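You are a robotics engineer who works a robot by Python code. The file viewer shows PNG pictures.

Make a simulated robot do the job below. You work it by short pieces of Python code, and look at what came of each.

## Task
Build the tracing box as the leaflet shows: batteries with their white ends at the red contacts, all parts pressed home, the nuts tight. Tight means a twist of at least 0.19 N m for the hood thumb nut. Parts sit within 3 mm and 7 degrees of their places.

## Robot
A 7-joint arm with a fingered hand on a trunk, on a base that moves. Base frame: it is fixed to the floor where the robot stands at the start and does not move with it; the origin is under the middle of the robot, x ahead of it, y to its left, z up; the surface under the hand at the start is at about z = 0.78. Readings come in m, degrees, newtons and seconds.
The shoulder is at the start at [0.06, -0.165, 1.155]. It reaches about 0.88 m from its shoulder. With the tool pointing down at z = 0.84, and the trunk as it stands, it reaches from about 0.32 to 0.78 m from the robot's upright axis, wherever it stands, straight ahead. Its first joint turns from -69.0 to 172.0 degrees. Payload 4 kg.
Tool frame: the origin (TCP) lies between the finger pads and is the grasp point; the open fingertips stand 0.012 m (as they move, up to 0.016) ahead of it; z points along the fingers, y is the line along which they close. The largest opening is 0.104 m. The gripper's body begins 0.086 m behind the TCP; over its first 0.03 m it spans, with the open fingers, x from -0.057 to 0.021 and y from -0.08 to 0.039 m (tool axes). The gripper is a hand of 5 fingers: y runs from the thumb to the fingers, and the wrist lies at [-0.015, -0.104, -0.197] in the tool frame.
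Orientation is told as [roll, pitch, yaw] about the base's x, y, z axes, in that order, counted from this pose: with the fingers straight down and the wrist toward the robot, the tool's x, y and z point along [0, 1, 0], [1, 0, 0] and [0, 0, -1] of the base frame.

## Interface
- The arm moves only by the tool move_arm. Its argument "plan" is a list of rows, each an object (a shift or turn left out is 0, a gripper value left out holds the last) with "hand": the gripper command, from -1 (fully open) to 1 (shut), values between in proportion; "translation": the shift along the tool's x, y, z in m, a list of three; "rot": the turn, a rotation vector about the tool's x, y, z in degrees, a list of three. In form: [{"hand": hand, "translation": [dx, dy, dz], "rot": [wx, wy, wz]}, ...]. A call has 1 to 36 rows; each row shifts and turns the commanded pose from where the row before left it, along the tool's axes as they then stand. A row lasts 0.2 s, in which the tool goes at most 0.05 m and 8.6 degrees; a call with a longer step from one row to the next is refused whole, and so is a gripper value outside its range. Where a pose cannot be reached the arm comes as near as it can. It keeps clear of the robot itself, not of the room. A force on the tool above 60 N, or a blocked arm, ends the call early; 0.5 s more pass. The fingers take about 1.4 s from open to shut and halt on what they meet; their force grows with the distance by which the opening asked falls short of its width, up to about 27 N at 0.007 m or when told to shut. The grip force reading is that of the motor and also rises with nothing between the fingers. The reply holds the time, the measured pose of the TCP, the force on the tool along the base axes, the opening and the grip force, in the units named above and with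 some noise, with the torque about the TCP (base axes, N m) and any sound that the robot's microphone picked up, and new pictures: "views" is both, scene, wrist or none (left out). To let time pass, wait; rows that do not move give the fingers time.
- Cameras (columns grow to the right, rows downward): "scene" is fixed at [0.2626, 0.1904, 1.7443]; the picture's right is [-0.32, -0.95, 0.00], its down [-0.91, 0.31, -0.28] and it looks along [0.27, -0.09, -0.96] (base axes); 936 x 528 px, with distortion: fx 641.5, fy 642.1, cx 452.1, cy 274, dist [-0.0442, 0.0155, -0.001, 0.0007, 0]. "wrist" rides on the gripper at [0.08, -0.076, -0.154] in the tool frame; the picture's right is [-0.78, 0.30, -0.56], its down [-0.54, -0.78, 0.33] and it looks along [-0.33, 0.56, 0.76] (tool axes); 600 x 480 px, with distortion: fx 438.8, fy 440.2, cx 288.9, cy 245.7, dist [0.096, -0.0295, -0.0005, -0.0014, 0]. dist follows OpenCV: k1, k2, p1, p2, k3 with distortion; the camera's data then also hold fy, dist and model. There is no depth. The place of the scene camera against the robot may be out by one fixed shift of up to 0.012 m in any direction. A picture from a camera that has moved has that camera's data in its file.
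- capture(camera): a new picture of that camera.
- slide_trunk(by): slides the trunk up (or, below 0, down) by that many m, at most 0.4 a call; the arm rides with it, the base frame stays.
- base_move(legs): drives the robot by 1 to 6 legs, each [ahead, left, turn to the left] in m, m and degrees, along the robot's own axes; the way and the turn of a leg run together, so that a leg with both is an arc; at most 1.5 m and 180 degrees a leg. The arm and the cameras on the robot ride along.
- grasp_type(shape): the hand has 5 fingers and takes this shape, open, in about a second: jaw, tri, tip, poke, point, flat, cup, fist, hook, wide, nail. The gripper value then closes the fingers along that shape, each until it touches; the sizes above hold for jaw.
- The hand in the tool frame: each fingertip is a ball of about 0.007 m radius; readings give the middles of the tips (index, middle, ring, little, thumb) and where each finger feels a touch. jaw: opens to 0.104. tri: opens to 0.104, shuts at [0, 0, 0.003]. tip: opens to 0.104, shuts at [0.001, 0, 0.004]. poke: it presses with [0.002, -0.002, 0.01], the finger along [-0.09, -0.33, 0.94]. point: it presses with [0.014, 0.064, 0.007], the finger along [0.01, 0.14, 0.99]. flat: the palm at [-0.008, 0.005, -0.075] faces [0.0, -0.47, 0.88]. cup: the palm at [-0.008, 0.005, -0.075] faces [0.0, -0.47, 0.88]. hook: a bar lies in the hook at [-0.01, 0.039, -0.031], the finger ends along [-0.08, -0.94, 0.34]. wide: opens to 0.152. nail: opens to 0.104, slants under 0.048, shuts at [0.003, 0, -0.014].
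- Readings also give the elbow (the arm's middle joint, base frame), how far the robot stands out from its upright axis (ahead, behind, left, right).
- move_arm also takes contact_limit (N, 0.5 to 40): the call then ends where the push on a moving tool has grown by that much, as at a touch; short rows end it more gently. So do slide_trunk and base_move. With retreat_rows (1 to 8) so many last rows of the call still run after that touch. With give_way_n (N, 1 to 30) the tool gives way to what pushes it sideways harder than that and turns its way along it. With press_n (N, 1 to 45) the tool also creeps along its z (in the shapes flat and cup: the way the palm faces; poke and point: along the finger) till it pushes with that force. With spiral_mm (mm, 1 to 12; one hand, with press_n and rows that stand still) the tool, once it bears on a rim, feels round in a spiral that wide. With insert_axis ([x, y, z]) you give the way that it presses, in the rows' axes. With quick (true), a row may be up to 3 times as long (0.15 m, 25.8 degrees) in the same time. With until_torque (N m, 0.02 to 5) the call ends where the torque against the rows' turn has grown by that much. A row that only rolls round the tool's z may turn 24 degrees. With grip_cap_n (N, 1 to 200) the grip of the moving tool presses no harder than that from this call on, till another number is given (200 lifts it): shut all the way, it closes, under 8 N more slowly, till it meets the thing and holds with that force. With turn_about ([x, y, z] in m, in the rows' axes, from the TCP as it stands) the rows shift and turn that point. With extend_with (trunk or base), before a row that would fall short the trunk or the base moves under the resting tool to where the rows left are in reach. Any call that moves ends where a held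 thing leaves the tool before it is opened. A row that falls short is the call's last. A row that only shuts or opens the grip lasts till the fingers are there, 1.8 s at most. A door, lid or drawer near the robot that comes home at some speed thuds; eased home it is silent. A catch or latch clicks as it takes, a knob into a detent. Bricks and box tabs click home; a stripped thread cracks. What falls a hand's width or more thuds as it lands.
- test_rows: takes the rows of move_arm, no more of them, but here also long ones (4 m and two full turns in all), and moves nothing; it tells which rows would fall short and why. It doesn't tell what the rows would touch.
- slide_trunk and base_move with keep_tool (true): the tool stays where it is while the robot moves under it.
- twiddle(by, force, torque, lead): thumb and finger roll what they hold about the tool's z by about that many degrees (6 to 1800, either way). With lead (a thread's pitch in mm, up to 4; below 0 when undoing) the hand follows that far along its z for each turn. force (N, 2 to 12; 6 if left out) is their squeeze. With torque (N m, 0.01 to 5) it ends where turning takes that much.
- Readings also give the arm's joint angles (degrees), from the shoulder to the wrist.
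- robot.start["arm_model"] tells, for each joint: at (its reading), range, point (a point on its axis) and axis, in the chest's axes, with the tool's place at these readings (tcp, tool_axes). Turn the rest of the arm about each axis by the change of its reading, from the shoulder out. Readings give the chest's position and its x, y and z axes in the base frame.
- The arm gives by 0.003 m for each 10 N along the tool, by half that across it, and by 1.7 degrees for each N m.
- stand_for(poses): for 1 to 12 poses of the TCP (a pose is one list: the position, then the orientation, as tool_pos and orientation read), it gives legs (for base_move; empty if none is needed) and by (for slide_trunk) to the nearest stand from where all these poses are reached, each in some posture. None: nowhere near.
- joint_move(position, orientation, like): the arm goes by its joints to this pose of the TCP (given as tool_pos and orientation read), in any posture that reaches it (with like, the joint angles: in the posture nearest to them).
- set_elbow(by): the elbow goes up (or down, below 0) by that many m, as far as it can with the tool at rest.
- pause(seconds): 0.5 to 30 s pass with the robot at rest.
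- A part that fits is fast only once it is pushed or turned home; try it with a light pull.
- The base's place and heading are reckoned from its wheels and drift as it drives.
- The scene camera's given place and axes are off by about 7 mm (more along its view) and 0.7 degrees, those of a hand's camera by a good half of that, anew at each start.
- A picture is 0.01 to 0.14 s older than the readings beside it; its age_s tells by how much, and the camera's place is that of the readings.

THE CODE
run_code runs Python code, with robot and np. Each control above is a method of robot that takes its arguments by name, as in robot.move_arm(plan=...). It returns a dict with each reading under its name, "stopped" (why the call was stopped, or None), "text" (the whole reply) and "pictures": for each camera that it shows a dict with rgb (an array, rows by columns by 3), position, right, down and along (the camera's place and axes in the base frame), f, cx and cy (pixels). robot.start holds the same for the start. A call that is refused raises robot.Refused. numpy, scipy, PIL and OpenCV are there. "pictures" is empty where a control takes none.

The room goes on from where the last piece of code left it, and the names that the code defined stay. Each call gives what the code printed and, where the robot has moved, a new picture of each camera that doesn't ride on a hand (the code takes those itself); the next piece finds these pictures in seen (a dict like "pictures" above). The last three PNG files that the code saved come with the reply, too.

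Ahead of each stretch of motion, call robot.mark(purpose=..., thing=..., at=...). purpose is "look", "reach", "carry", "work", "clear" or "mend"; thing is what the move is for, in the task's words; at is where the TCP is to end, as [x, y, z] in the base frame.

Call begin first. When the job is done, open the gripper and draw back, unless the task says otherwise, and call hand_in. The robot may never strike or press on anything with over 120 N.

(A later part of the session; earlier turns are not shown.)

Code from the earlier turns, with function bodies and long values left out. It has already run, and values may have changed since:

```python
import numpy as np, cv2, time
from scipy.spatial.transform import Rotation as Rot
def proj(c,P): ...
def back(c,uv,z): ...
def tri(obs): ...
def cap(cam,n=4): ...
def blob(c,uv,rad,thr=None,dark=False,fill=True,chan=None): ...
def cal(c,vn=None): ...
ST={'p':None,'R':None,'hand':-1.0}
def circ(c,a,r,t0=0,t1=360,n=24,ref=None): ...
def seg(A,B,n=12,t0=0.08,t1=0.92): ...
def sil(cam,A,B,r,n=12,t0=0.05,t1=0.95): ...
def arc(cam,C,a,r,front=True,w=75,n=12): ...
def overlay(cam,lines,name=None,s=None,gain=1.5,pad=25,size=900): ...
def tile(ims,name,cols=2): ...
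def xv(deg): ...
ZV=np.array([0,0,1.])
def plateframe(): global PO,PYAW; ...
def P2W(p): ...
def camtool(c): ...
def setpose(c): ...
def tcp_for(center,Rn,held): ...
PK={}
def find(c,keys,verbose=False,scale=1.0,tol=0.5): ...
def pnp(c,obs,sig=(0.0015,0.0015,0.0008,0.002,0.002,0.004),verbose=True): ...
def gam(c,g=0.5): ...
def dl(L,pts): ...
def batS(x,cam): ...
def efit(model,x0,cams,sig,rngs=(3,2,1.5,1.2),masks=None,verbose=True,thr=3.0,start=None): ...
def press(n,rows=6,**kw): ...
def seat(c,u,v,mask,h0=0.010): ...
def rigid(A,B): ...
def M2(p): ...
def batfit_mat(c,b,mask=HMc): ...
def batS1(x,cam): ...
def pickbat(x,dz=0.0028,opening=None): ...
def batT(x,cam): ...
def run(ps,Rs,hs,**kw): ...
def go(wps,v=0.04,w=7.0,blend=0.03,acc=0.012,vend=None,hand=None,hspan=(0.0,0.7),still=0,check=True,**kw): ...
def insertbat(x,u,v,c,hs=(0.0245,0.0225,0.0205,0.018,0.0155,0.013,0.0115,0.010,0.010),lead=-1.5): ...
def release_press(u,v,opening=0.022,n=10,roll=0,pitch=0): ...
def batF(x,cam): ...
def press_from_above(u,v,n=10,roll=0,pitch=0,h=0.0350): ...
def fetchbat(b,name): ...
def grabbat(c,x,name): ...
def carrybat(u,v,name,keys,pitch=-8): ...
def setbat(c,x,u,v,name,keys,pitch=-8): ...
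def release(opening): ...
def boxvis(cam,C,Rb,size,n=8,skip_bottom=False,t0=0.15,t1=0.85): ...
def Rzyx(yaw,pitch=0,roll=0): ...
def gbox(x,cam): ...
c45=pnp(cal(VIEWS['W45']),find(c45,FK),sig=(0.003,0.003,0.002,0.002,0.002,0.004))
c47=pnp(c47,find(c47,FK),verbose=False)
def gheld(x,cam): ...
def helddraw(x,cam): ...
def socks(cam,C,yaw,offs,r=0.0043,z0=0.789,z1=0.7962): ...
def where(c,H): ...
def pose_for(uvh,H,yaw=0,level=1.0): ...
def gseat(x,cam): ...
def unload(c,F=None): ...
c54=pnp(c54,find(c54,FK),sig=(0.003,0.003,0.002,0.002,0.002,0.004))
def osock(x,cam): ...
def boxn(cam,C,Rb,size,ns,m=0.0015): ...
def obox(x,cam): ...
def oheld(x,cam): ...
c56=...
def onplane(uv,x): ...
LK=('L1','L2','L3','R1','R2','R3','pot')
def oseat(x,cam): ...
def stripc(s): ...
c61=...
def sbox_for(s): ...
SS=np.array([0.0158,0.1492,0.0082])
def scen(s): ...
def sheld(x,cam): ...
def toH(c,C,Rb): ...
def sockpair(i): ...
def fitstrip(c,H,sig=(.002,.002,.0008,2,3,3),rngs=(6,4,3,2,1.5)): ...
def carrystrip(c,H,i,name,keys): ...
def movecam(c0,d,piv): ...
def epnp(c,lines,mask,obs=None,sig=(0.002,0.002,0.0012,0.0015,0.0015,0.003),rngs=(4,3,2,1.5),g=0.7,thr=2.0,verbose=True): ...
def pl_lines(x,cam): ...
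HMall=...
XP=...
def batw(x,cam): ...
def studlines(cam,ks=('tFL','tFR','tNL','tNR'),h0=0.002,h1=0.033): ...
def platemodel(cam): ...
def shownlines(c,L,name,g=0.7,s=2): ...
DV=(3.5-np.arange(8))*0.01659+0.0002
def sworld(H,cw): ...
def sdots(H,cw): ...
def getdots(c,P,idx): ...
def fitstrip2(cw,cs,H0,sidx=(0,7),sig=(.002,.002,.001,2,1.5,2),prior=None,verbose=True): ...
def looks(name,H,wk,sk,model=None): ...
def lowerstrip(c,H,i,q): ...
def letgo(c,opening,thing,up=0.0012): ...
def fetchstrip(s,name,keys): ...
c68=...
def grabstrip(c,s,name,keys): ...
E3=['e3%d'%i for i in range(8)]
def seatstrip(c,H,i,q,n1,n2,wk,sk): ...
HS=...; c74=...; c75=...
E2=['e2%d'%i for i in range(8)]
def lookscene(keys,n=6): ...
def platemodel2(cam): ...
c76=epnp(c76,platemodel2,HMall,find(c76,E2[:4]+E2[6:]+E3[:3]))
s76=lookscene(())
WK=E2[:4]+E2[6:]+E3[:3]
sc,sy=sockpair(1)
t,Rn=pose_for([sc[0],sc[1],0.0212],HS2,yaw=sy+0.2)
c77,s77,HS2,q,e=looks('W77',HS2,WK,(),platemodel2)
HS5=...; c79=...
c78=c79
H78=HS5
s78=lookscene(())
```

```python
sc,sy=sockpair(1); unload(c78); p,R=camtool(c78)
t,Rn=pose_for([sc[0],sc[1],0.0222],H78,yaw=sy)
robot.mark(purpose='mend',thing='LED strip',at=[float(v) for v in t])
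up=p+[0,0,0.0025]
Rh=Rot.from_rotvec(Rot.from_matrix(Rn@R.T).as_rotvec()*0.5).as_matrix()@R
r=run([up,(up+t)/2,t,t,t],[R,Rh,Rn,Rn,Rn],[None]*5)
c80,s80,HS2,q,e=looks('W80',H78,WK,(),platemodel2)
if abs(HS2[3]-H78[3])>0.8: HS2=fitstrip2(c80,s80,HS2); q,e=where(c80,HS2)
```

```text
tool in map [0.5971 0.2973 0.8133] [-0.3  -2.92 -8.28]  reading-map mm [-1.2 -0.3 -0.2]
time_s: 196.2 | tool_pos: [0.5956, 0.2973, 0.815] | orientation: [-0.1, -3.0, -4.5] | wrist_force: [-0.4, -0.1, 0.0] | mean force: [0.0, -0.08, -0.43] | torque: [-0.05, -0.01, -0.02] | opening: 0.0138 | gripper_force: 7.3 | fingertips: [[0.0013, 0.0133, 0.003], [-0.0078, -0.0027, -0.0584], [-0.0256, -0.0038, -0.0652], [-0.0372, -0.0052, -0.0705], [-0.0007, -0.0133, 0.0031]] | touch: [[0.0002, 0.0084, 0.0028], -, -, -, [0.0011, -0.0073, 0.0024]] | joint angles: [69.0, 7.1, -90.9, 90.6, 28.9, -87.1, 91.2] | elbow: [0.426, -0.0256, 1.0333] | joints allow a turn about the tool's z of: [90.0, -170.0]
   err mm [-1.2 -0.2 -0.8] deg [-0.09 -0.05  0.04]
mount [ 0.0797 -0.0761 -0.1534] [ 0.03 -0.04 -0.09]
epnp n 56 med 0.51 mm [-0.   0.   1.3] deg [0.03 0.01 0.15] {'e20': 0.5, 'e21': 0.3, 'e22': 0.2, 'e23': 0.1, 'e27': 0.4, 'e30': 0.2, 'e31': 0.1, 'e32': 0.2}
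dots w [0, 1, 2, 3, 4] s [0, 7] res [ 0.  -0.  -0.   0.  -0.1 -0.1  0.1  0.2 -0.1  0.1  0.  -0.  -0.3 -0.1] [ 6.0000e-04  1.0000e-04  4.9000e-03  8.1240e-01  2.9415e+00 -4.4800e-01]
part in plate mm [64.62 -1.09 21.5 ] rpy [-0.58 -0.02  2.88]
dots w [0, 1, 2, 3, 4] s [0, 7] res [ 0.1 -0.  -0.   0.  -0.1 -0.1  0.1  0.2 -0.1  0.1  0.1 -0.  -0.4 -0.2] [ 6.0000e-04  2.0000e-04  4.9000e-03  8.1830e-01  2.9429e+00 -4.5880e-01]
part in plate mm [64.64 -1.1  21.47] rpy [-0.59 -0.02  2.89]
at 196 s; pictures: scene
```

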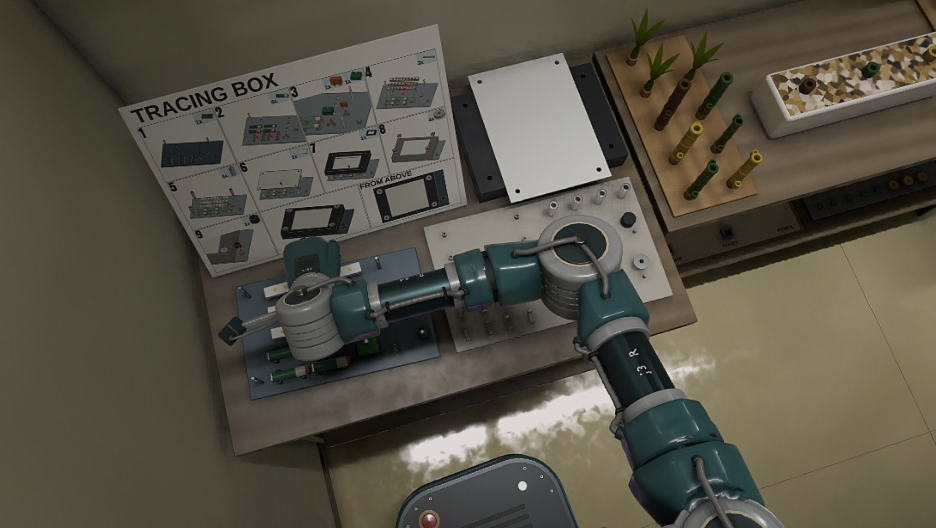

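```python
setpose(c80); t,Rn=pose_for([sc[0],sc[1],0.0215],HS2,yaw=sy); R=ST['R']
Rh=Rot.from_rotvec(Rot.from_matrix(Rn@R.T).as_rotvec()*0.6).as_matrix()@R
r=run([ST['p']+(t-ST['p'])*0.6,t,t,t],[Rh,Rn,Rn,Rn],[None]*4)
c81,s81,HS2,q,e=looks('W81',HS2,WK,(),platemodel2); print(sc*1000)
overlay(gam(c81,0.45),sheld(HS2,c81)+socks(c81,P2W([*sockpair(1)[0],0]),PYAW,[(0,0.060)],r=0.004,z1=0.7969),'b.png',gain=1.2,size=1400,pad=10)
```

```text
tool in map [0.5954 0.297  0.8154] [-0.09 -2.96 -4.25]  reading-map mm [ 0.2  0.3 -0.4]
time_s: 197.1 | tool_pos: [0.5944, 0.2972, 0.8148] | orientation: [0.6, -2.9, -7.3] | wrist_force: [0.4, -0.2, -0.2] | mean force: [0.5, -0.44, -0.52] | torque: [0.01, 0.0, 0.01] | opening: 0.0138 | gripper_force: 7.4 | fingertips: [[0.0013, 0.0133, 0.003], [-0.0078, -0.0027, -0.0584], [-0.0256, -0.0038, -0.0652], [-0.0372, -0.0052, -0.0705], [-0.0007, -0.0133, 0.0031]] | touch: [[0.0, 0.0089, 0.0028], -, -, -, [0.0005, -0.0077, 0.0035]] | joint angles: [68.5, 6.4, -90.3, 89.9, 28.5, -88.6, 93.3] | elbow: [0.4261, -0.0197, 1.0294] | joints allow a turn about the tool's z of: [90.0, -170.0]
   err mm [-2.5 -0.7 -0.7] deg [ 0.1   0.02 -0.13]
mount [ 0.0817 -0.0746 -0.1538] [ 0.    0.   -0.08]
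epnp n 56 med 0.37 mm [-0.2 -0.6  0.9] deg [ 0.06 -0.13 -0.02] {'e20': 0.4, 'e21': 0.2, 'e22': 0.2, 'e23': 0.2, 'e27': 0.5, 'e30': 0.3, 'e31': 0.0, 'e32': 0.2}
dots w [0, 1, 2, 3, 4] s [0, 7] res [ 0.   0.1  0.   0.1 -0.1 -0.1  0.2 -0.  -0.1 -0.1 -0.1 -0.9 -0.1  0.5] [ 5.0000e-04  2.0000e-04  5.0000e-03  1.5111e+00  2.9538e+00 -5.6370e-01]
part in plate mm [64.84 -0.18 21.3 ] rpy [-0.01 -0.06  0.61]
[ 6.60175549e+01 -4.24530191e-02]
at 197 s; pictures: scene, b.png
```

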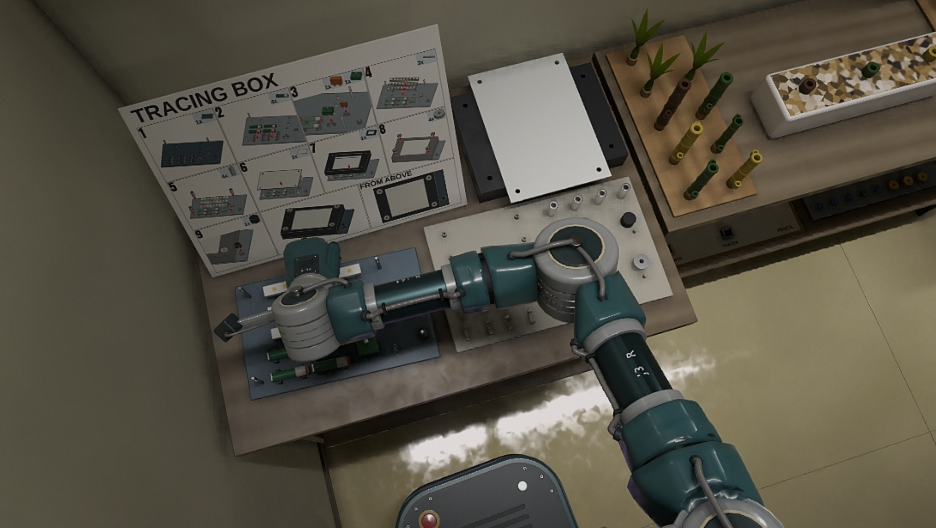

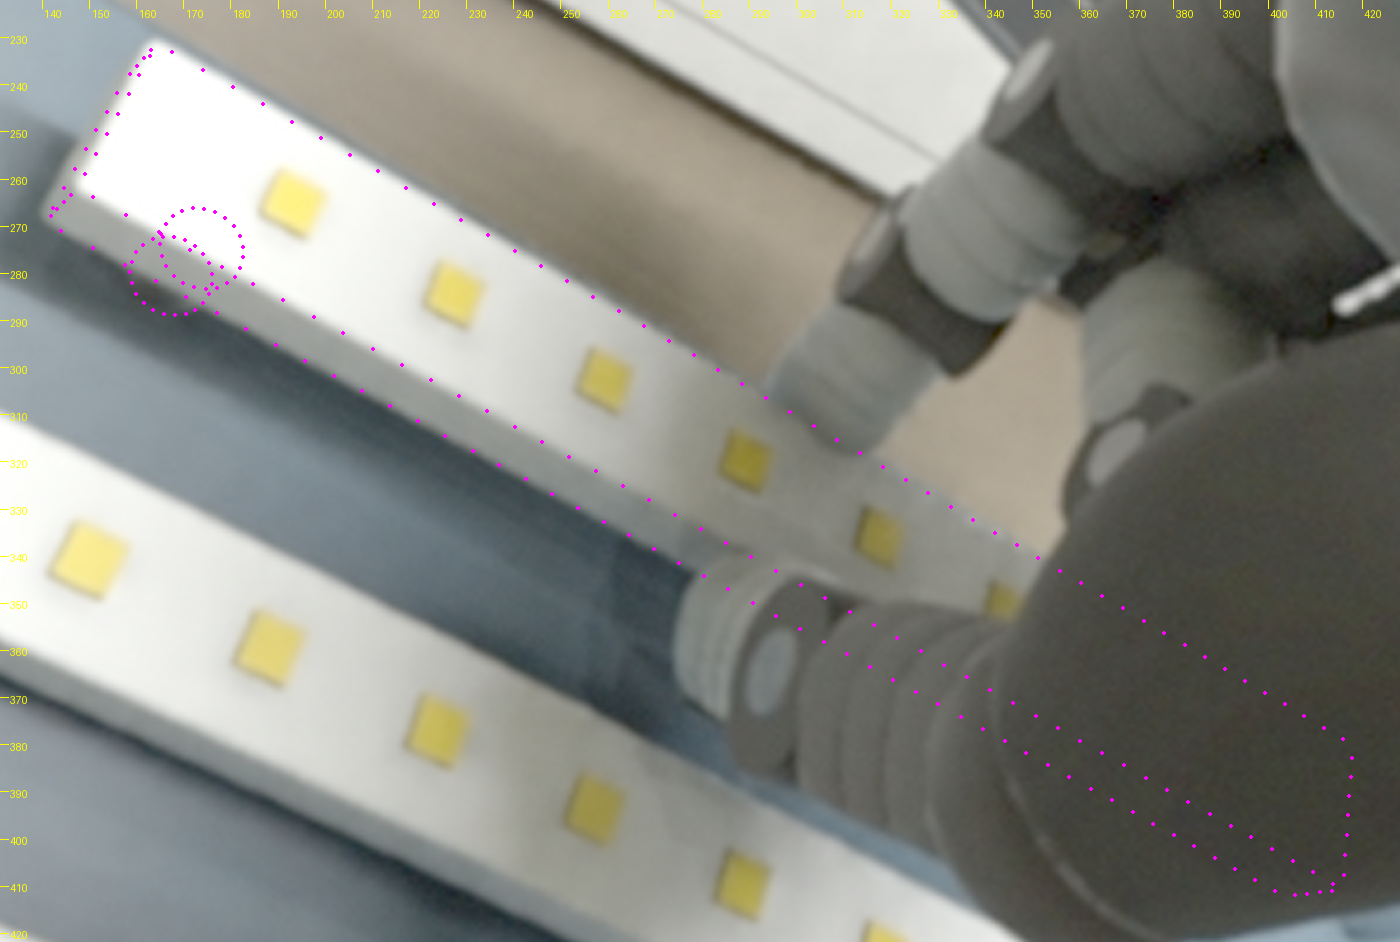

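```python
c81,s81,HS2,q,e=looks('W81b',HS2,WK,(),platemodel2)
setpose(c81); t,Rn=pose_for([sc[0],sc[1],0.0212],HS2,yaw=sy)
r=run([t,t,t],[Rn]*3,[None]*3)
c82,s82,HS2,q,e=looks('W82',HS2,WK,(),platemodel2); print(sc*1000)
```

```text
mount [ 0.0817 -0.0746 -0.1538] [ 0.    0.   -0.08]
epnp n 54 med 0.38 mm [-0.2 -0.6  0.9] deg [ 0.07 -0.13 -0.01] {'e20': 0.4, 'e21': 0.2, 'e22': 0.2, 'e23': 0.2, 'e27': 0.5, 'e30': 0.3, 'e31': 0.0, 'e32': 0.2}
dots w [0, 1, 2, 3, 4] s [0, 7] res [ 0.   0.2  0.   0.1 -0.1 -0.1  0.2 -0.  -0.1 -0.1 -0.1 -0.9 -0.1  0.5] [ 5.0000e-04  2.0000e-04  5.1000e-03  1.5103e+00  2.9563e+00 -5.7620e-01]
part in plate mm [64.84 -0.18 21.31] rpy [-0.01 -0.05  0.61]
tool in map [0.5956 0.2979 0.8154] [ 0.64 -2.99 -7.26]  reading-map mm [-1.2 -0.7 -0.6]
time_s: 197.8 | tool_pos: [0.598, 0.2971, 0.8137] | orientation: [0.6, -2.9, -7.8] | wrist_force: [0.2, 0.1, 0.4] | mean force: [-0.04, -0.14, -0.33] | torque: [-0.01, 0.01, -0.01] | opening: 0.0138 | gripper_force: 7.5 | fingertips: [[0.0013, 0.0133, 0.003], [-0.0078, -0.0027, -0.0584], [-0.0256, -0.0038, -0.0652], [-0.0372, -0.0052, -0.0705], [0.0014, -0.0124, 0.003]] | touch: [[0.001, 0.0089, 0.0026], -, -, -, [0.0016, -0.0067, 0.0031]] | joint angles: [68.5, 6.1, -90.1, 89.3, 28.6, -88.6, 93.3] | elbow: [0.4256, -0.0208, 1.031] | joints allow a turn about the tool's z of: [90.0, -170.0]
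   err mm [ 1.2 -0.8 -1.6] deg [-0.05  0.05  0.06]
mount [ 0.0807 -0.0772 -0.1553] [-0.02 -0.06  0.  ]
epnp n 38 med 0.29 mm [1.2 0.1 0.2] deg [ 0.05 -0.04  0.07] {'e20': 0.2, 'e21': 0.1, 'e22': 0.2, 'e23': 0.0, 'e27': 0.3, 'e30': 0.1, 'e31': 0.2}
dots w [0, 1, 2, 3, 4] s [0, 7] res [ 0.   0.1 -0.  -0.  -0.  -0.   0.1  0.  -0.1  0.1 -0.  -0.2 -0.3 -0.1] [ 7.0000e-04 -0.0000e+00  4.8000e-03  1.7160e-01  2.9214e+00 -6.8340e-01]
part in plate mm [66.77  0.4  20.87] rpy [ 0.    0.03 -1.19]
[ 6.60175549e+01 -4.24530191e-02]
at 198 s; pictures: scene
```

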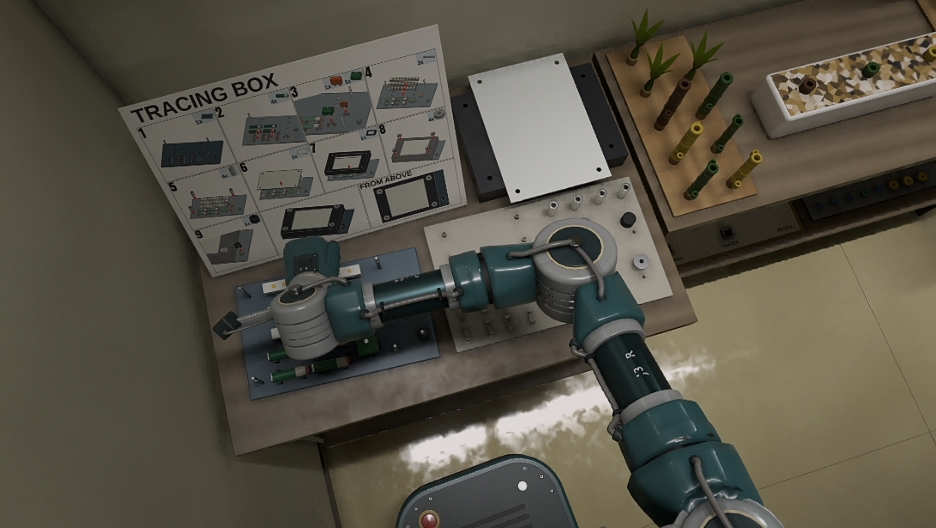

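```python
setpose(c82); Hf=HS2.copy(); Hf[3]=1.65; Hf[1]=0.0003
t,Rn=pose_for([sc[0]+0.0001,sc[1],0.0230],Hf,yaw=sy)
r=run([ST['p']+[0,0,0.0015],t,t,t],[Rn]*4,[None]*4)
c83,s83,HS2,q,e=looks('W83',Hf,WK,(),platemodel2); print(sc*1000)
```

```text
tool in map [0.5978 0.2981 0.8147] [ 0.69 -2.89 -7.73]  reading-map mm [ 0.2 -1.  -1. ]
time_s: 198.7 | tool_pos: [0.5968, 0.2987, 0.816] | orientation: [0.6, -2.7, -8.4] | wrist_force: [0.5, -0.3, -0.5] | mean force: [0.17, -0.01, -0.37] | torque: [0.04, 0.02, 0.03] | opening: 0.0138 | gripper_force: 8.1 | fingertips: [[0.0013, 0.0133, 0.003], [-0.0078, -0.0027, -0.0584], [-0.0256, -0.0038, -0.0652], [-0.0372, -0.0052, -0.0705], [0.0014, -0.0124, 0.003]] | touch: [[-0.0004, 0.0087, 0.0033], -, -, -, [0.0014, -0.0072, 0.0031]] | joint angles: [68.5, 6.0, -89.9, 89.5, 28.7, -89.3, 93.7] | elbow: [0.4287, -0.0161, 1.0293] | joints allow a turn about the tool's z of: [90.0, -170.0]
   err mm [-0.   1.  -0.8] deg [-0.14  0.22 -0.4 ]
mount [ 0.0786 -0.0764 -0.1553] [ 0.16 -0.04 -0.05]
epnp n 41 med 0.30 mm [ 0.9  0.5 -0.3] deg [ 0.06 -0.04  0.02] {'e20': 0.3, 'e21': 0.0, 'e22': 0.1, 'e23': 0.1, 'e30': 0.1, 'e31': 0.1}
dots w [0, 1, 2, 3, 4] s [0, 7] res [ 0.   0.  -0.   0.  -0.  -0.   0.1  0.  -0.1  0.1 -0.  -0.3 -0.4 -0.2] [ 7.0000e-04  0.0000e+00  4.9000e-03  6.2260e-01  2.8917e+00 -5.0810e-01]
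part in plate mm [66.44  0.29 22.81] rpy [ 0.17  0.07 -1.25]
[ 6.60175549e+01 -4.24530191e-02]
at 199 s; pictures: scene
```

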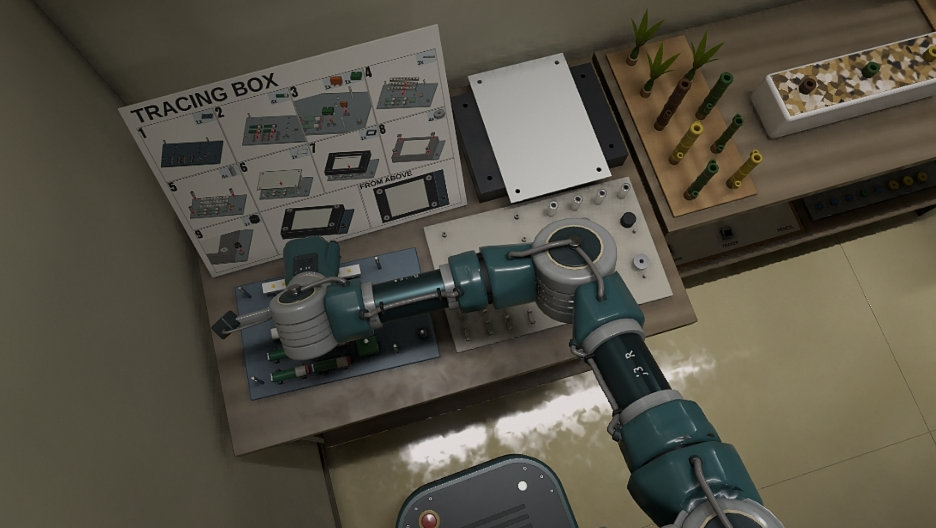

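```python
setpose(c83); R=ST['R']; p0=ST['p'].copy()
t,Rn=pose_for([sc[0]+0.0001,sc[1]+0.0001,0.0224],HS2,yaw=sy-0.1)
dR=Rot.from_matrix(Rn@R.T).as_rotvec(); fs=[0.3,0.7,1,1,1]
r=run([p0+(t-p0)*f for f in fs],[Rot.from_rotvec(dR*f).as_matrix()@R for f in fs],[None]*5)
c84,s84,HS2,q,e=looks('W84',HS2,WK,(),platemodel2); print(sc*1000)
```

```text
tool in map [0.5974 0.2981 0.8168] [ 0.7  -2.81 -8.24]  reading-map mm [-0.6  0.6 -0.8]
time_s: 199.8 | tool_pos: [0.5973, 0.2988, 0.8159] | orientation: [0.6, -3.2, -7.3] | wrist_force: [-0.1, -0.8, -0.1] | mean force: [-0.06, 0.09, -0.31] | torque: [-0.02, -0.01, 0.04] | opening: 0.0138 | gripper_force: 7.0 | fingertips: [[0.0013, 0.0133, 0.003], [-0.0078, -0.0027, -0.0584], [-0.0256, -0.0038, -0.0652], [-0.0372, -0.0052, -0.0705], [0.0014, -0.0124, 0.003]] | touch: [[-0.0003, 0.009, 0.0025], -, -, -, [0.0008, -0.0062, 0.003]] | joint angles: [68.6, 6.3, -90.1, 89.8, 28.3, -88.7, 93.1] | elbow: [0.43, -0.0205, 1.0294] | joints allow a turn about the tool's z of: [90.0, -170.0]
   err mm [ 0.2  0.9 -0.5] deg [ 0.02 -0.32 -0.22]
mount [ 0.0794 -0.0765 -0.1547] [-0.01  0.09 -0.01]
epnp n 42 med 0.31 mm [0.7 0.6 0.7] deg [ 0.06 -0.03  0.12] {'e20': 0.2, 'e21': 0.0, 'e22': 0.2, 'e23': 0.2, 'e30': 0.2, 'e31': 0.1}
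dots w [0, 1, 2, 3, 4] s [0, 7] res [ 0.   0.   0.   0.1 -0.  -0.   0.1 -0.1 -0.1  0.1 -0.  -0.2 -0.4 -0. ] [ 7.0000e-04  0.0000e+00  4.8000e-03  6.3910e-01  2.8874e+00 -4.8160e-01]
part in plate mm [66.22  0.78 23.29] rpy [ 0.06 -0.38 -0.21]
[ 6.60175549e+01 -4.24530191e-02]
at 200 s; pictures: scene
```

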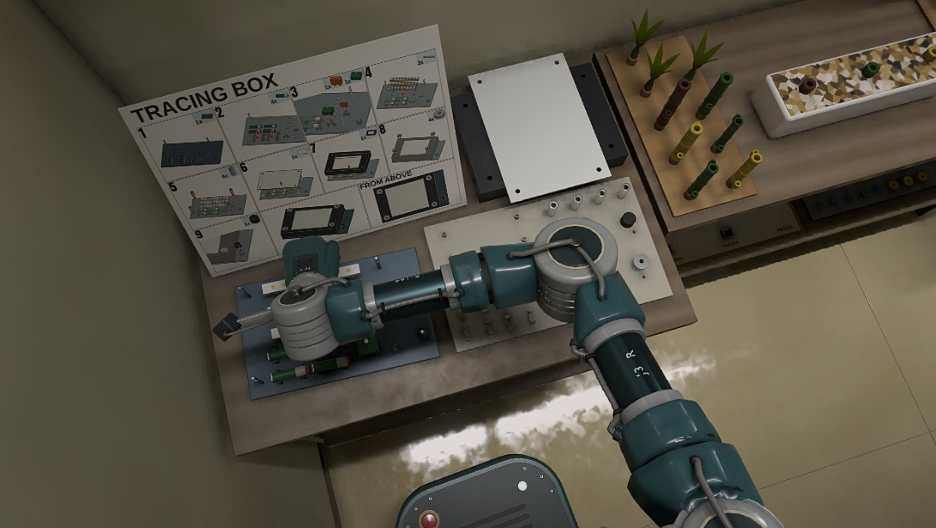

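```python
robot.mark(purpose='carry',thing='LED strip',at=[0.597,0.298,0.81])
setpose(c84); R=ST['R']
hs_=[0.0226,0.0218,0.021,0.0202,0.0192,0.0182,0.0172,0.0162]
ps=[tcp_for(P2W([sc[0]+0.0001,sc[1]+0.0001,h]),R,HS2[:3]) for h in hs_]
r=run(ps,[R]*len(ps),[None]*len(ps),contact_limit=3)
c85,s85,HS3,q,e=looks('W85',HS2,WK,(),platemodel2)
overlay(gam(c85,0.45),sheld(HS3,c85)+socks(c85,P2W([*sockpair(1)[0],0]),PYAW,[(0,0.060)],r=0.004,z1=0.7969),'b.png',gain=1.2,size=1400,pad=10)
```

```text
tool in map [0.5973 0.2986 0.8172] [ 0.58 -3.26 -7.21]  reading-map mm [ 0.   0.2 -1.3]
time_s: 202.2 | tool_pos: [0.5957, 0.2965, 0.8119] | orientation: [0.7, -3.2, -7.3] | wrist_force: [0.0, -0.2, -0.2] | torque: [0.01, 0.0, 0.0] | opening: 0.0129 | gripper_force: 7.7 | fingertips: [[0.0013, 0.0133, 0.003], [-0.0078, -0.0027, -0.0584], [-0.0256, -0.0038, -0.0652], [-0.0372, -0.0052, -0.0705], [0.0002, -0.0128, 0.0029]] | touch: [[-0.0002, 0.0093, 0.0031], -, -, -, [0.0001, -0.0069, 0.0024]] | joint angles: [68.0, 6.3, -90.2, 89.6, 27.8, -88.4, 93.2] | elbow: [0.4239, -0.0208, 1.0248] | joints allow a turn about the tool's z of: [90.0, -170.0] | stopped in row 8: the force on the tool changed by as much as was asked; the commanded pose now lies on the row's line, as far along as the tool got
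   err mm [-1.4 -1.4  1.8] deg [ 0.12  0.05 -0.08]
mount [ 0.083  -0.0763 -0.154 ] [-0.14  0.14 -0.05]
epnp n 53 med 0.49 mm [ 1.3 -0.7  0.8] deg [ 0.06 -0.14  0.15] {'e20': 0.4, 'e21': 0.3, 'e22': 0.3, 'e27': 0.8, 'e30': 0.3, 'e31': 0.1, 'e32': 0.7}
dots w [0, 1, 2, 3, 4] s [0, 7] res [ 0.   0.1 -0.   0.  -0.  -0.   0.3  0.  -0.2  0.1 -0.1 -0.3 -0.3 -0.1] [ 6.0000e-04 -0.0000e+00  4.9000e-03  5.2970e-01  2.8808e+00 -1.1825e+00]
part in plate mm [65.6   0.16 18.7 ] rpy [-0.61 -0.4  -0.35]
at 202 s; pictures: scene, b.png
```

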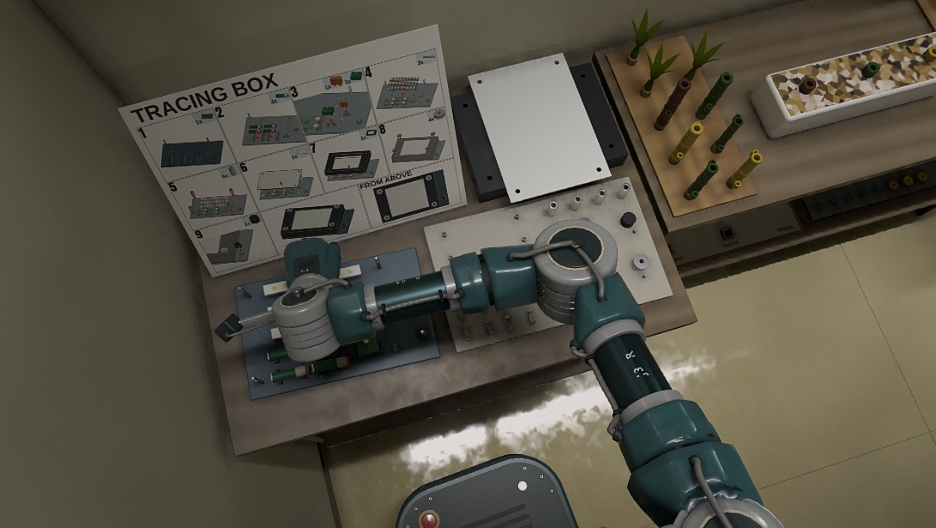

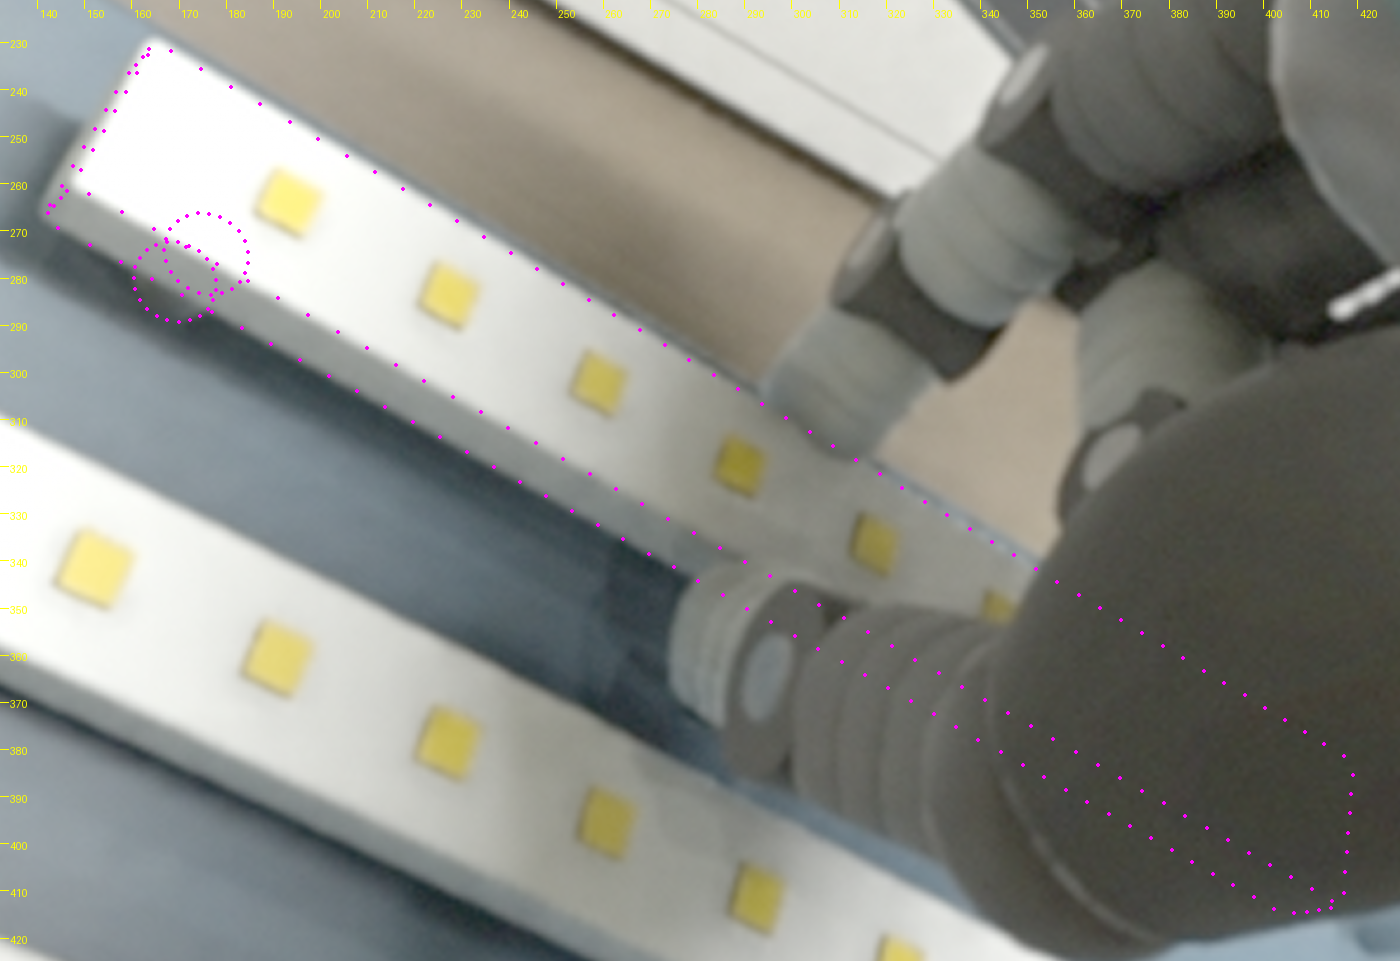

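```python
setpose(c85); R=ST['R']; p0=ST['p'].copy()
robot.mark(purpose='work',thing='LED strip',at=[0.597,0.298,0.803])
d=xv(PYAW)*0.0006
r=run([p0+d,p0+d-[0,0,0.001],p0+d-[0,0,0.002],p0+d-[0,0,0.003]],[R]*4,[None]*4,contact_limit=4)
c86,s86,HS3,q,e=looks('W86',HS3,WK,(),platemodel2)
if q[2]<0.0183 and abs(e[0])<0.65 and abs(e[2])<0.45:
    r=press(18,rows=9,grip_cap_n=16)
    H=HS3.copy(); H[2]-=0.002
    c87,s87,HS5,q,e=looks('W87',H,WK,(),platemodel2)
    overlay(gam(c87,0.6),sheld(HS5,c87),'b.png',gain=1.2,size=1400,pad=10)
```

```text
tool in map [0.5966 0.2981 0.8126] [ 0.61 -3.27 -7.24]  reading-map mm [-0.9 -1.6 -0.7]
time_s: 203.7 | tool_pos: [0.5962, 0.2964, 0.8115] | orientation: [0.7, -3.2, -7.3] | wrist_force: [-1.2, 1.7, 2.2] | torque: [-0.01, 0.03, 0.0] | opening: 0.0129 | gripper_force: 7.4 | fingertips: [[0.0013, 0.0133, 0.003], [-0.0078, -0.0027, -0.0584], [-0.0256, -0.0038, -0.0652], [-0.0372, -0.0052, -0.0705], [0.0002, -0.0128, 0.0029]] | touch: [[0.0013, 0.008, 0.0031], -, -, -, [0.0001, -0.0077, 0.0029]] | joint angles: [68.0, 6.3, -90.2, 89.4, 27.8, -88.2, 93.0] | elbow: [0.4239, -0.0208, 1.0248] | joints allow a turn about the tool's z of: [90.0, -170.0] | stopped in row 4: the force on the tool changed by as much as was asked; the commanded pose now lies on the row's line, as far along as the tool got
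   err mm [-1.  -1.6  1.9] deg [ 0.1   0.06 -0.05]
mount [ 0.0821 -0.0748 -0.1548] [-0.1   0.1  -0.06]
epnp n 54 med 0.49 mm [-0.1  0.2 -0.2] deg [ 0.04 -0.14  0.09] {'e20': 0.3, 'e21': 0.2, 'e22': 0.2, 'e23': 0.3, 'e27': 0.7, 'e30': 0.2, 'e31': 0.1}
dots w [0, 1, 2, 3, 4] s [0, 7] res [ 0.   0.  -0.   0.  -0.  -0.   0.1  0.1 -0.1 -0.  -0.  -0.3 -0.3 -0. ] [ 7.0000e-04 -2.0000e-04  4.6000e-03  5.4890e-01  2.8619e+00 -1.1230e+00]
part in plate mm [65.92  0.12 18.48] rpy [-0.54 -0.43 -0.34]
at 204 s; pictures: scene
```

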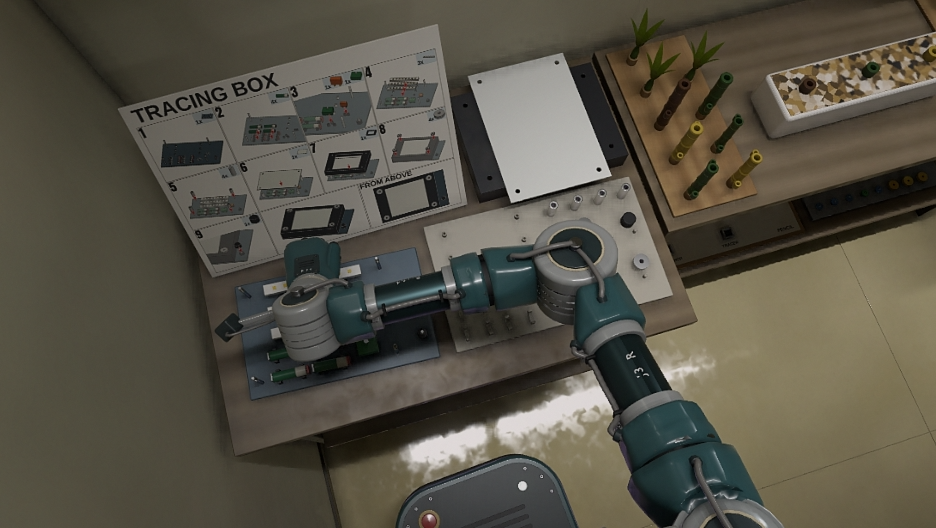

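```python
r=press(18,rows=9,grip_cap_n=16)
H=HS3.copy(); H[2]-=0.002
c87,s87,HS5,q,e=looks('W87',H,WK,(),platemodel2)
overlay(gam(c87,0.6),sheld(HS5,c87),'b.png',gain=1.2,size=1400,pad=10)
```

```text
time_s: 206.0 | tool_pos: [0.5966, 0.2985, 0.8032] | orientation: [0.8, -3.3, -7.4] | wrist_force: [-5.9, -1.4, 15.8] | mean force: [-5.31, -1.15, 12.46] | torque: [0.0, 0.06, 0.0] | opening: 0.0128 | gripper_force: 15.9 | fingertips: [[0.0015, 0.0108, 0.0029], [-0.0078, -0.0027, -0.0584], [-0.0256, -0.0038, -0.0652], [-0.0365, -0.0058, -0.0705], [0.0002, -0.0128, 0.0029]] | touch: [[0.0008, 0.0076, 0.0027], -, -, -, [0.0003, -0.0092, 0.0024]] | joint angles: [67.0, 6.0, -90.5, 88.0, 26.6, -86.9, 93.0] | elbow: [0.4227, -0.0183, 1.0215] | joints allow a turn about the tool's z of: [90.0, -160.0] | heard: snap
   err mm [ 0.4  2.1 -8.3] deg [ 0.09 -0.11 -0.09]
mount [ 0.0792 -0.0758 -0.1543] [ 0.22  0.08 -0.09]
epnp n 48 med 0.60 mm [ 1.1  0.6 -0.6] deg [0.05 0.04 0.05] {'e20': 0.3, 'e21': 0.2, 'e22': 0.1, 'e27': 0.4, 'e30': 0.1, 'e31': 0.1}
dots w [0, 1, 2, 3, 4] s [0, 7] res [-0.  -0.  -0.  -0.  -0.   0.1  0.2  0.1 -0.2 -0.3  0.1 -0.2 -0.2  0. ] [ 2.0000e-04 -9.0000e-04  1.5000e-03  6.2330e-01  2.8032e+00 -1.1650e+00]
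part in plate mm [6.615e+01 5.000e-02 1.241e+01] rpy [-0.42 -0.65 -0.2 ]
at 206 s; pictures: scene, b.png
```

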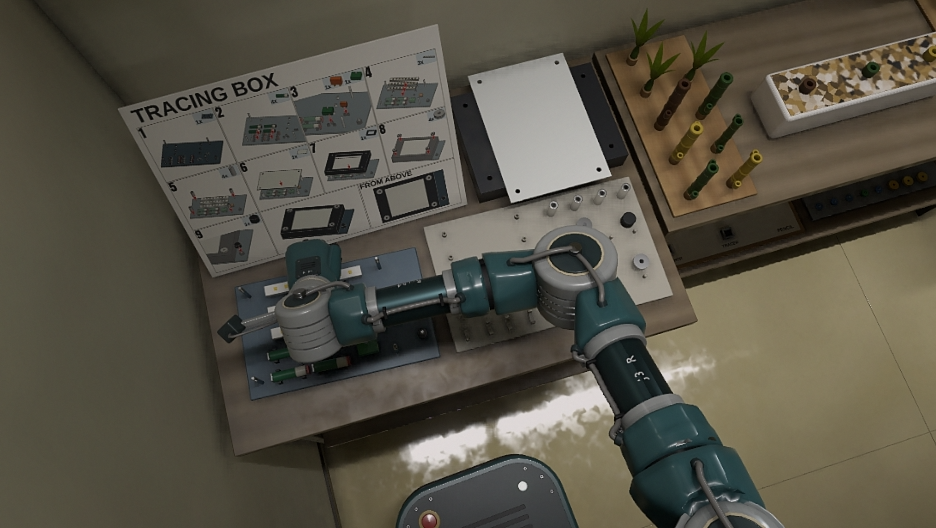

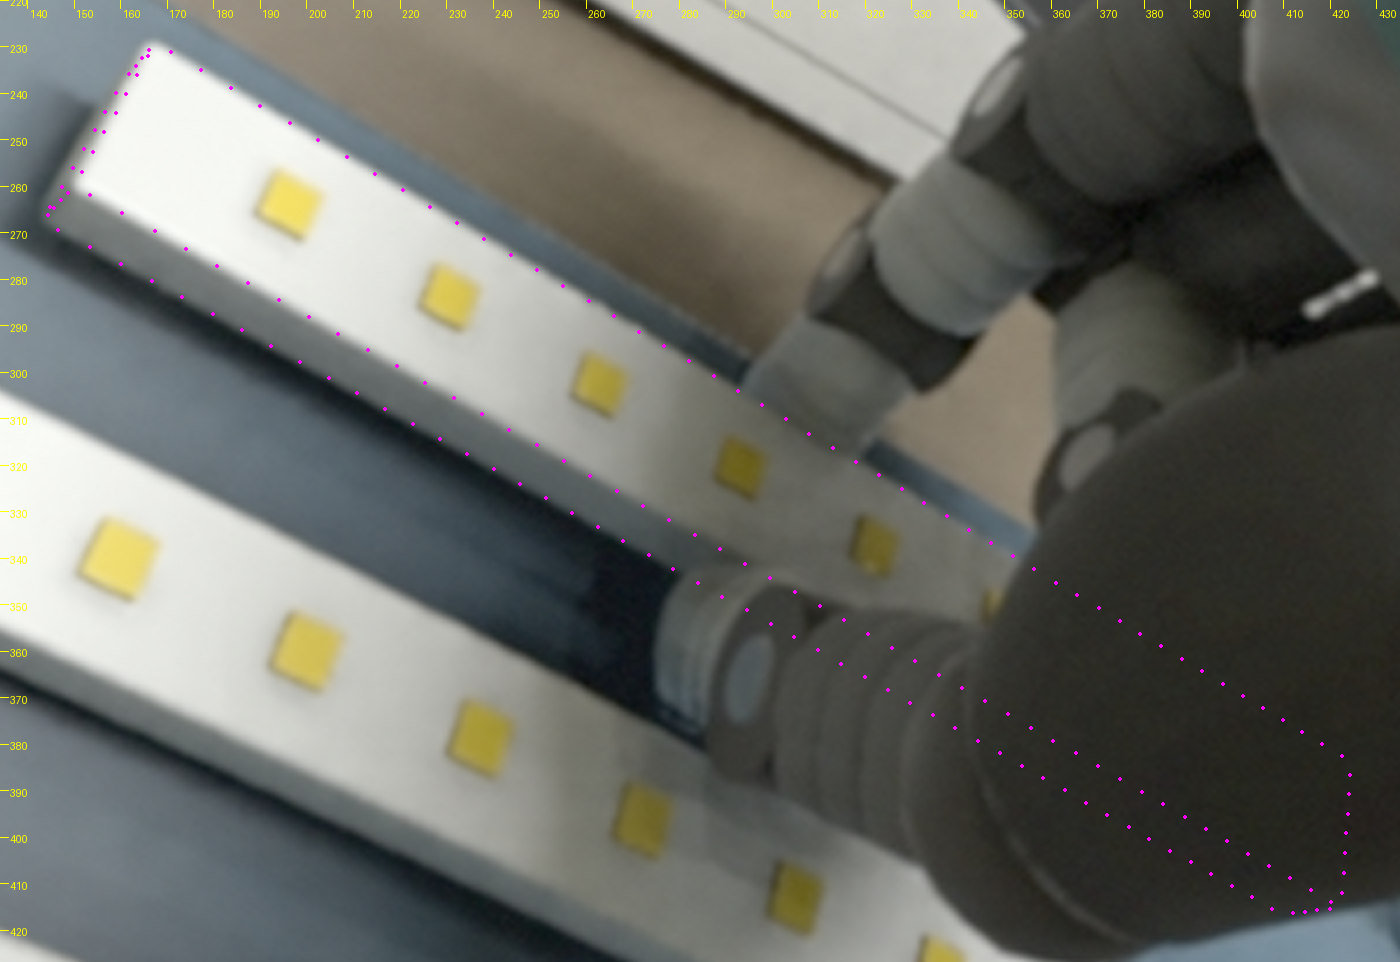

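```python
r=letgo(c87,0.023,'LED strip',up=0.0005)
SP0=[np.array([0.583,-0.089]),np.array([0.580,-0.129]),np.array([0.5765,-0.169]),np.array([0.573,-0.209])]
def spm(x,cam):
    A=np.array([x[0],x[1],0.789]);B=np.array([x[0],x[1],x[2]])
    return sil(cam,A,B,x[3],12)+[circ(B,ZV,x[3],n=20),circ(B,ZV,x[4],n=14),arc(cam,A,ZV,x[3],True,60,8)]
cS=cal(cap('scene',8))
cams=[gam(c,0.9) for c in(c45,c47,c54,c56)]+[cS]
SPX=[];ims=[]
for i,s in enumerate(SP0):
    u=back(cS,proj(cS,np.r_[s,0.819]),0.819)
    b=blob(cS,proj(cS,np.r_[s,0.819]),3.5,dark=True); q=back(cS,b,0.819)
    x=efit(spm,[q[0],q[1],0.819,0.0067,0.0036],cams,[.002,.002,.003,.0006,.0006],masks=[HMall]*4+[None],rngs=(4,3,2,1.5),thr=1.5); SPX.append(x)
ims=[overlay(gam(c54,0.9),sum([spm(x,c54) for x in SPX[:3]],[]),None,gain=1.1,size=900,pad=12),overlay(gam(c47,0.9),sum([spm(x,c47) for x in SPX[:2]],[]),None,gain=1.1,size=700,pad=12)]
tile(ims,'a.png')
```

```text
tool in map [0.5983 0.2982 0.803 ] [ 0.78 -3.44 -7.19]  reading-map mm [-1.7  0.3  0.2]
time_s: 207.4 | tool_pos: [0.5994, 0.2973, 0.8041] | orientation: [0.7, -3.1, -7.3] | wrist_force: [1.5, 0.0, 2.5] | torque: [0.03, 0.05, -0.04] | opening: 0.0201 | gripper_force: 0.1 | fingertips: [[0.0015, 0.015, 0.0024], [-0.0078, -0.0027, -0.0584], [-0.0256, -0.0038, -0.0652], [-0.0365, -0.0058, -0.0705], [-0.0002, -0.0172, 0.0031]] | touch: [-, -, -, -, [0.0005, -0.0223, -0.0006]] | joint angles: [67.1, 6.2, -90.2, 88.2, 26.9, -87.3, 92.7] | elbow: [0.4223, -0.0186, 1.0192] | joints allow a turn about the tool's z of: [90.0, -160.0]
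   err mm [ 1.1 -0.9  0.6] deg [-0.04  0.35 -0.11]
efit n [62, 59, 58, 61, 44] med px 0.23 [ 5.846e-01 -9.180e-02  8.193e-01  7.300e-03  3.000e-04]
efit n [27, 25, 53, 58, 44] med px 0.25 [ 5.811e-01 -1.316e-01  8.194e-01  7.300e-03  7.000e-04]
efit n [0, 0, 61, 62, 54] med px 0.24 [ 0.5778 -0.1714  0.822   0.0073  0.0036]
efit n [0, 0, 0, 0, 63] med px 0.15 [ 0.5747 -0.2115  0.8206  0.0075  0.0035]
at 207 s; pictures: scene, a.png
```

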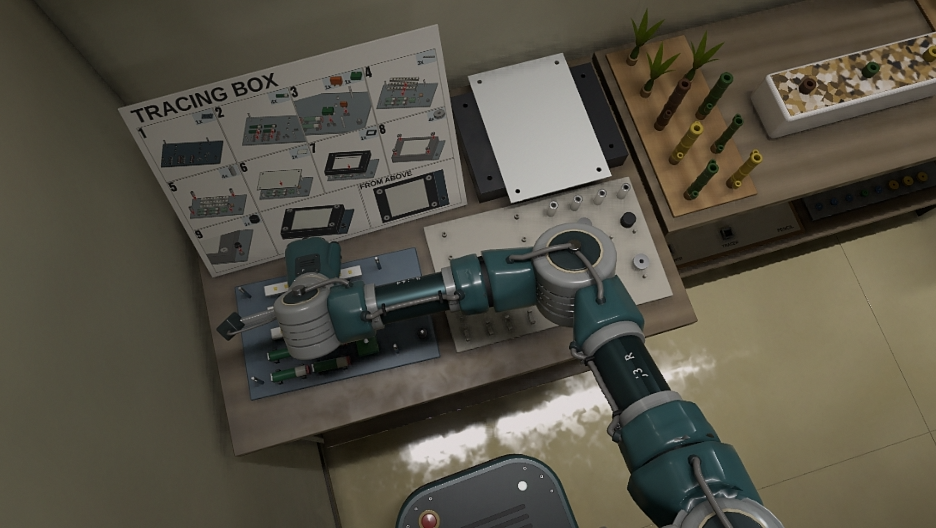

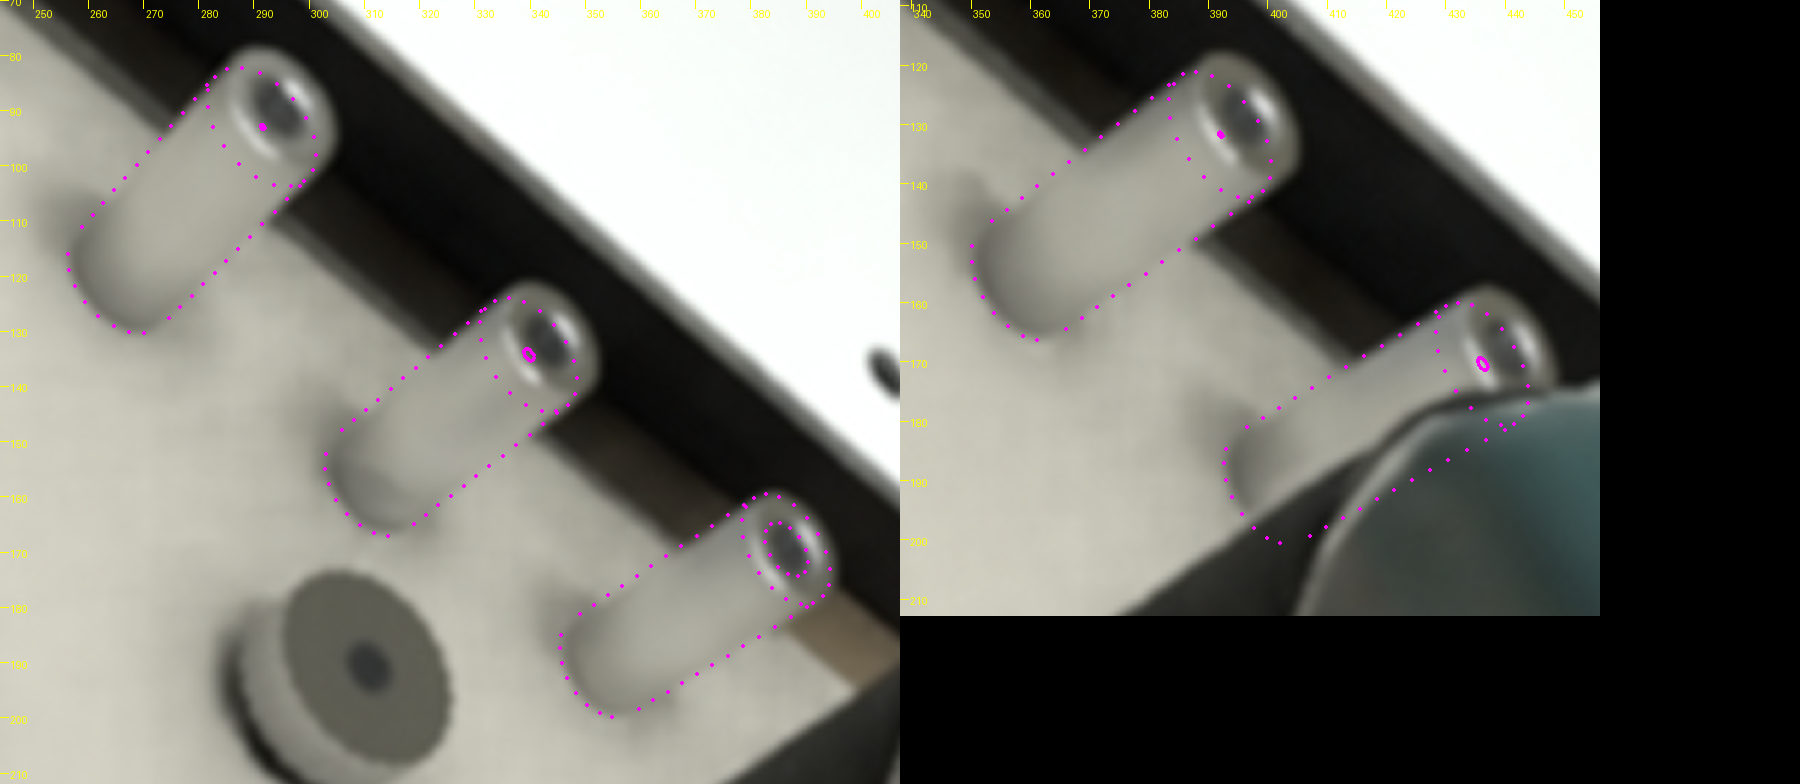

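```python
SPX=[efit(spm,[x[0],x[1],0.8222,0.0073,0.0036],cams,[.001,.001,.0006,.0002,.00005],masks=[HMall]*4+[None],rngs=(2,1.5,1.5),thr=1.5) for x in SPX]
# diffuser corners by hand
def pxs(U,V): return (U/2-0.25,V/2-0.25)
dc={'NL':[(c45,pxs(617,103)),(c47,pxs(650,78)),(cS,(510.3,202.5))],'NR':[(c54,pxs(836,335)),(cS,(611,176))],'FR':[(c45,pxs(991,49)),(c74,pxs(1078,287)),(cS,(563,53))],'FL':[(c74,pxs(857,73)),(c68,pxs(846,111)),(cS,(467.5,76))]}
DC={}
for k,o in dc.items(): DC[k],e=tri(o); print(k,DC[k].round(4),e)
Cd=np.mean(list(DC.values()),0); dd=(DC['FL']+DC['FR']-DC['NL']-DC['NR'])/2; ee=(DC['FL']+DC['NL']-DC['FR']-DC['NR'])/2
print(Cd,np.linalg.norm(dd),np.linalg.norm(ee),np.degrees(np.arctan2(dd[1],dd[0])))
def rect(C,Rb,a,b,z,n=30):
    P=[C+Rb@[sa*a/2,sb*b/2,z] for sa,sb in((-1,1),(-1,-1),(1,-1),(1,1))]
    return [seg(P[i],P[(i+1)%4],n,0.03,0.97) for i in range(4)]
def dif(x,cam):
    C=np.array(x[:3]); Rb=Rzyx(x[3]); L=rect(C,Rb,x[4],x[5],0)
    for sa in(1,-1):
        for sb in(1,-1): L.append(circ(C+Rb@[sa*x[6],sb*x[7],0],ZV,x[8],n=12))
    return L
cams2=[c45,c47,c54,c56,c61,c68,c74,cS]
XD=efit(dif,np.r_[Cd,np.degrees(np.arctan2(dd[1],dd[0])),np.linalg.norm(dd),np.linalg.norm(ee),0.103,0.068,0.0037],cams2,[.002,.002,.002,1,.003,.003,.001,.001,.0005],masks=[HMall]*7+[None],rngs=(4,3,2,1.5),thr=4)
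ims=[overlay(gam(c,0.8),dif(XD,c),None,gain=1.0,size=800,pad=10) for c in(c45,c54,c74,cS)]
tile(ims,'a.png')
```

```text
efit n [60, 63, 63, 63, 52] med px 0.25 [ 0.5846 -0.0918  0.8222  0.0073  0.0036]
efit n [32, 32, 58, 61, 55] med px 0.25 [ 0.5811 -0.1315  0.8222  0.0073  0.0036]
efit n [0, 0, 61, 62, 54] med px 0.25 [ 0.5778 -0.1714  0.822   0.0073  0.0036]
efit n [0, 0, 0, 0, 63] med px 0.15 [ 0.5744 -0.211   0.822   0.0074  0.0036]
NL [ 0.6101 -0.0303  0.8208] [array([ 0.1, -0.7]), array([-0.8,  0.3]), array([ 0.3, -0.1])]
NR [ 0.598  -0.1967  0.8235] [array([-0.8, -0.8]), array([0.5, 0. ])]
FR [ 0.8353 -0.211   0.8238] [array([ 0.3, -0.1]), array([0.1, 0.9]), array([-0.5, -0.2])]
FL [ 0.8462 -0.0442  0.8234] [array([0.3, 0.7]), array([-0.4, -0.9]), array([0.1, 0. ])]
[ 0.72242733 -0.12054612  0.8228783 ] 0.23712587770041785 0.16698632345027262 -3.4118709912254213
efit n [92, 97, 73, 60, 65, 79, 89, 168] med px 0.13 [ 7.2340e-01 -1.2070e-01  8.2280e-01 -3.4471e+00  2.3940e-01  1.6820e-01
  1.0330e-01  6.7900e-02  3.4000e-03]
at 207 s; pictures: a.png
```

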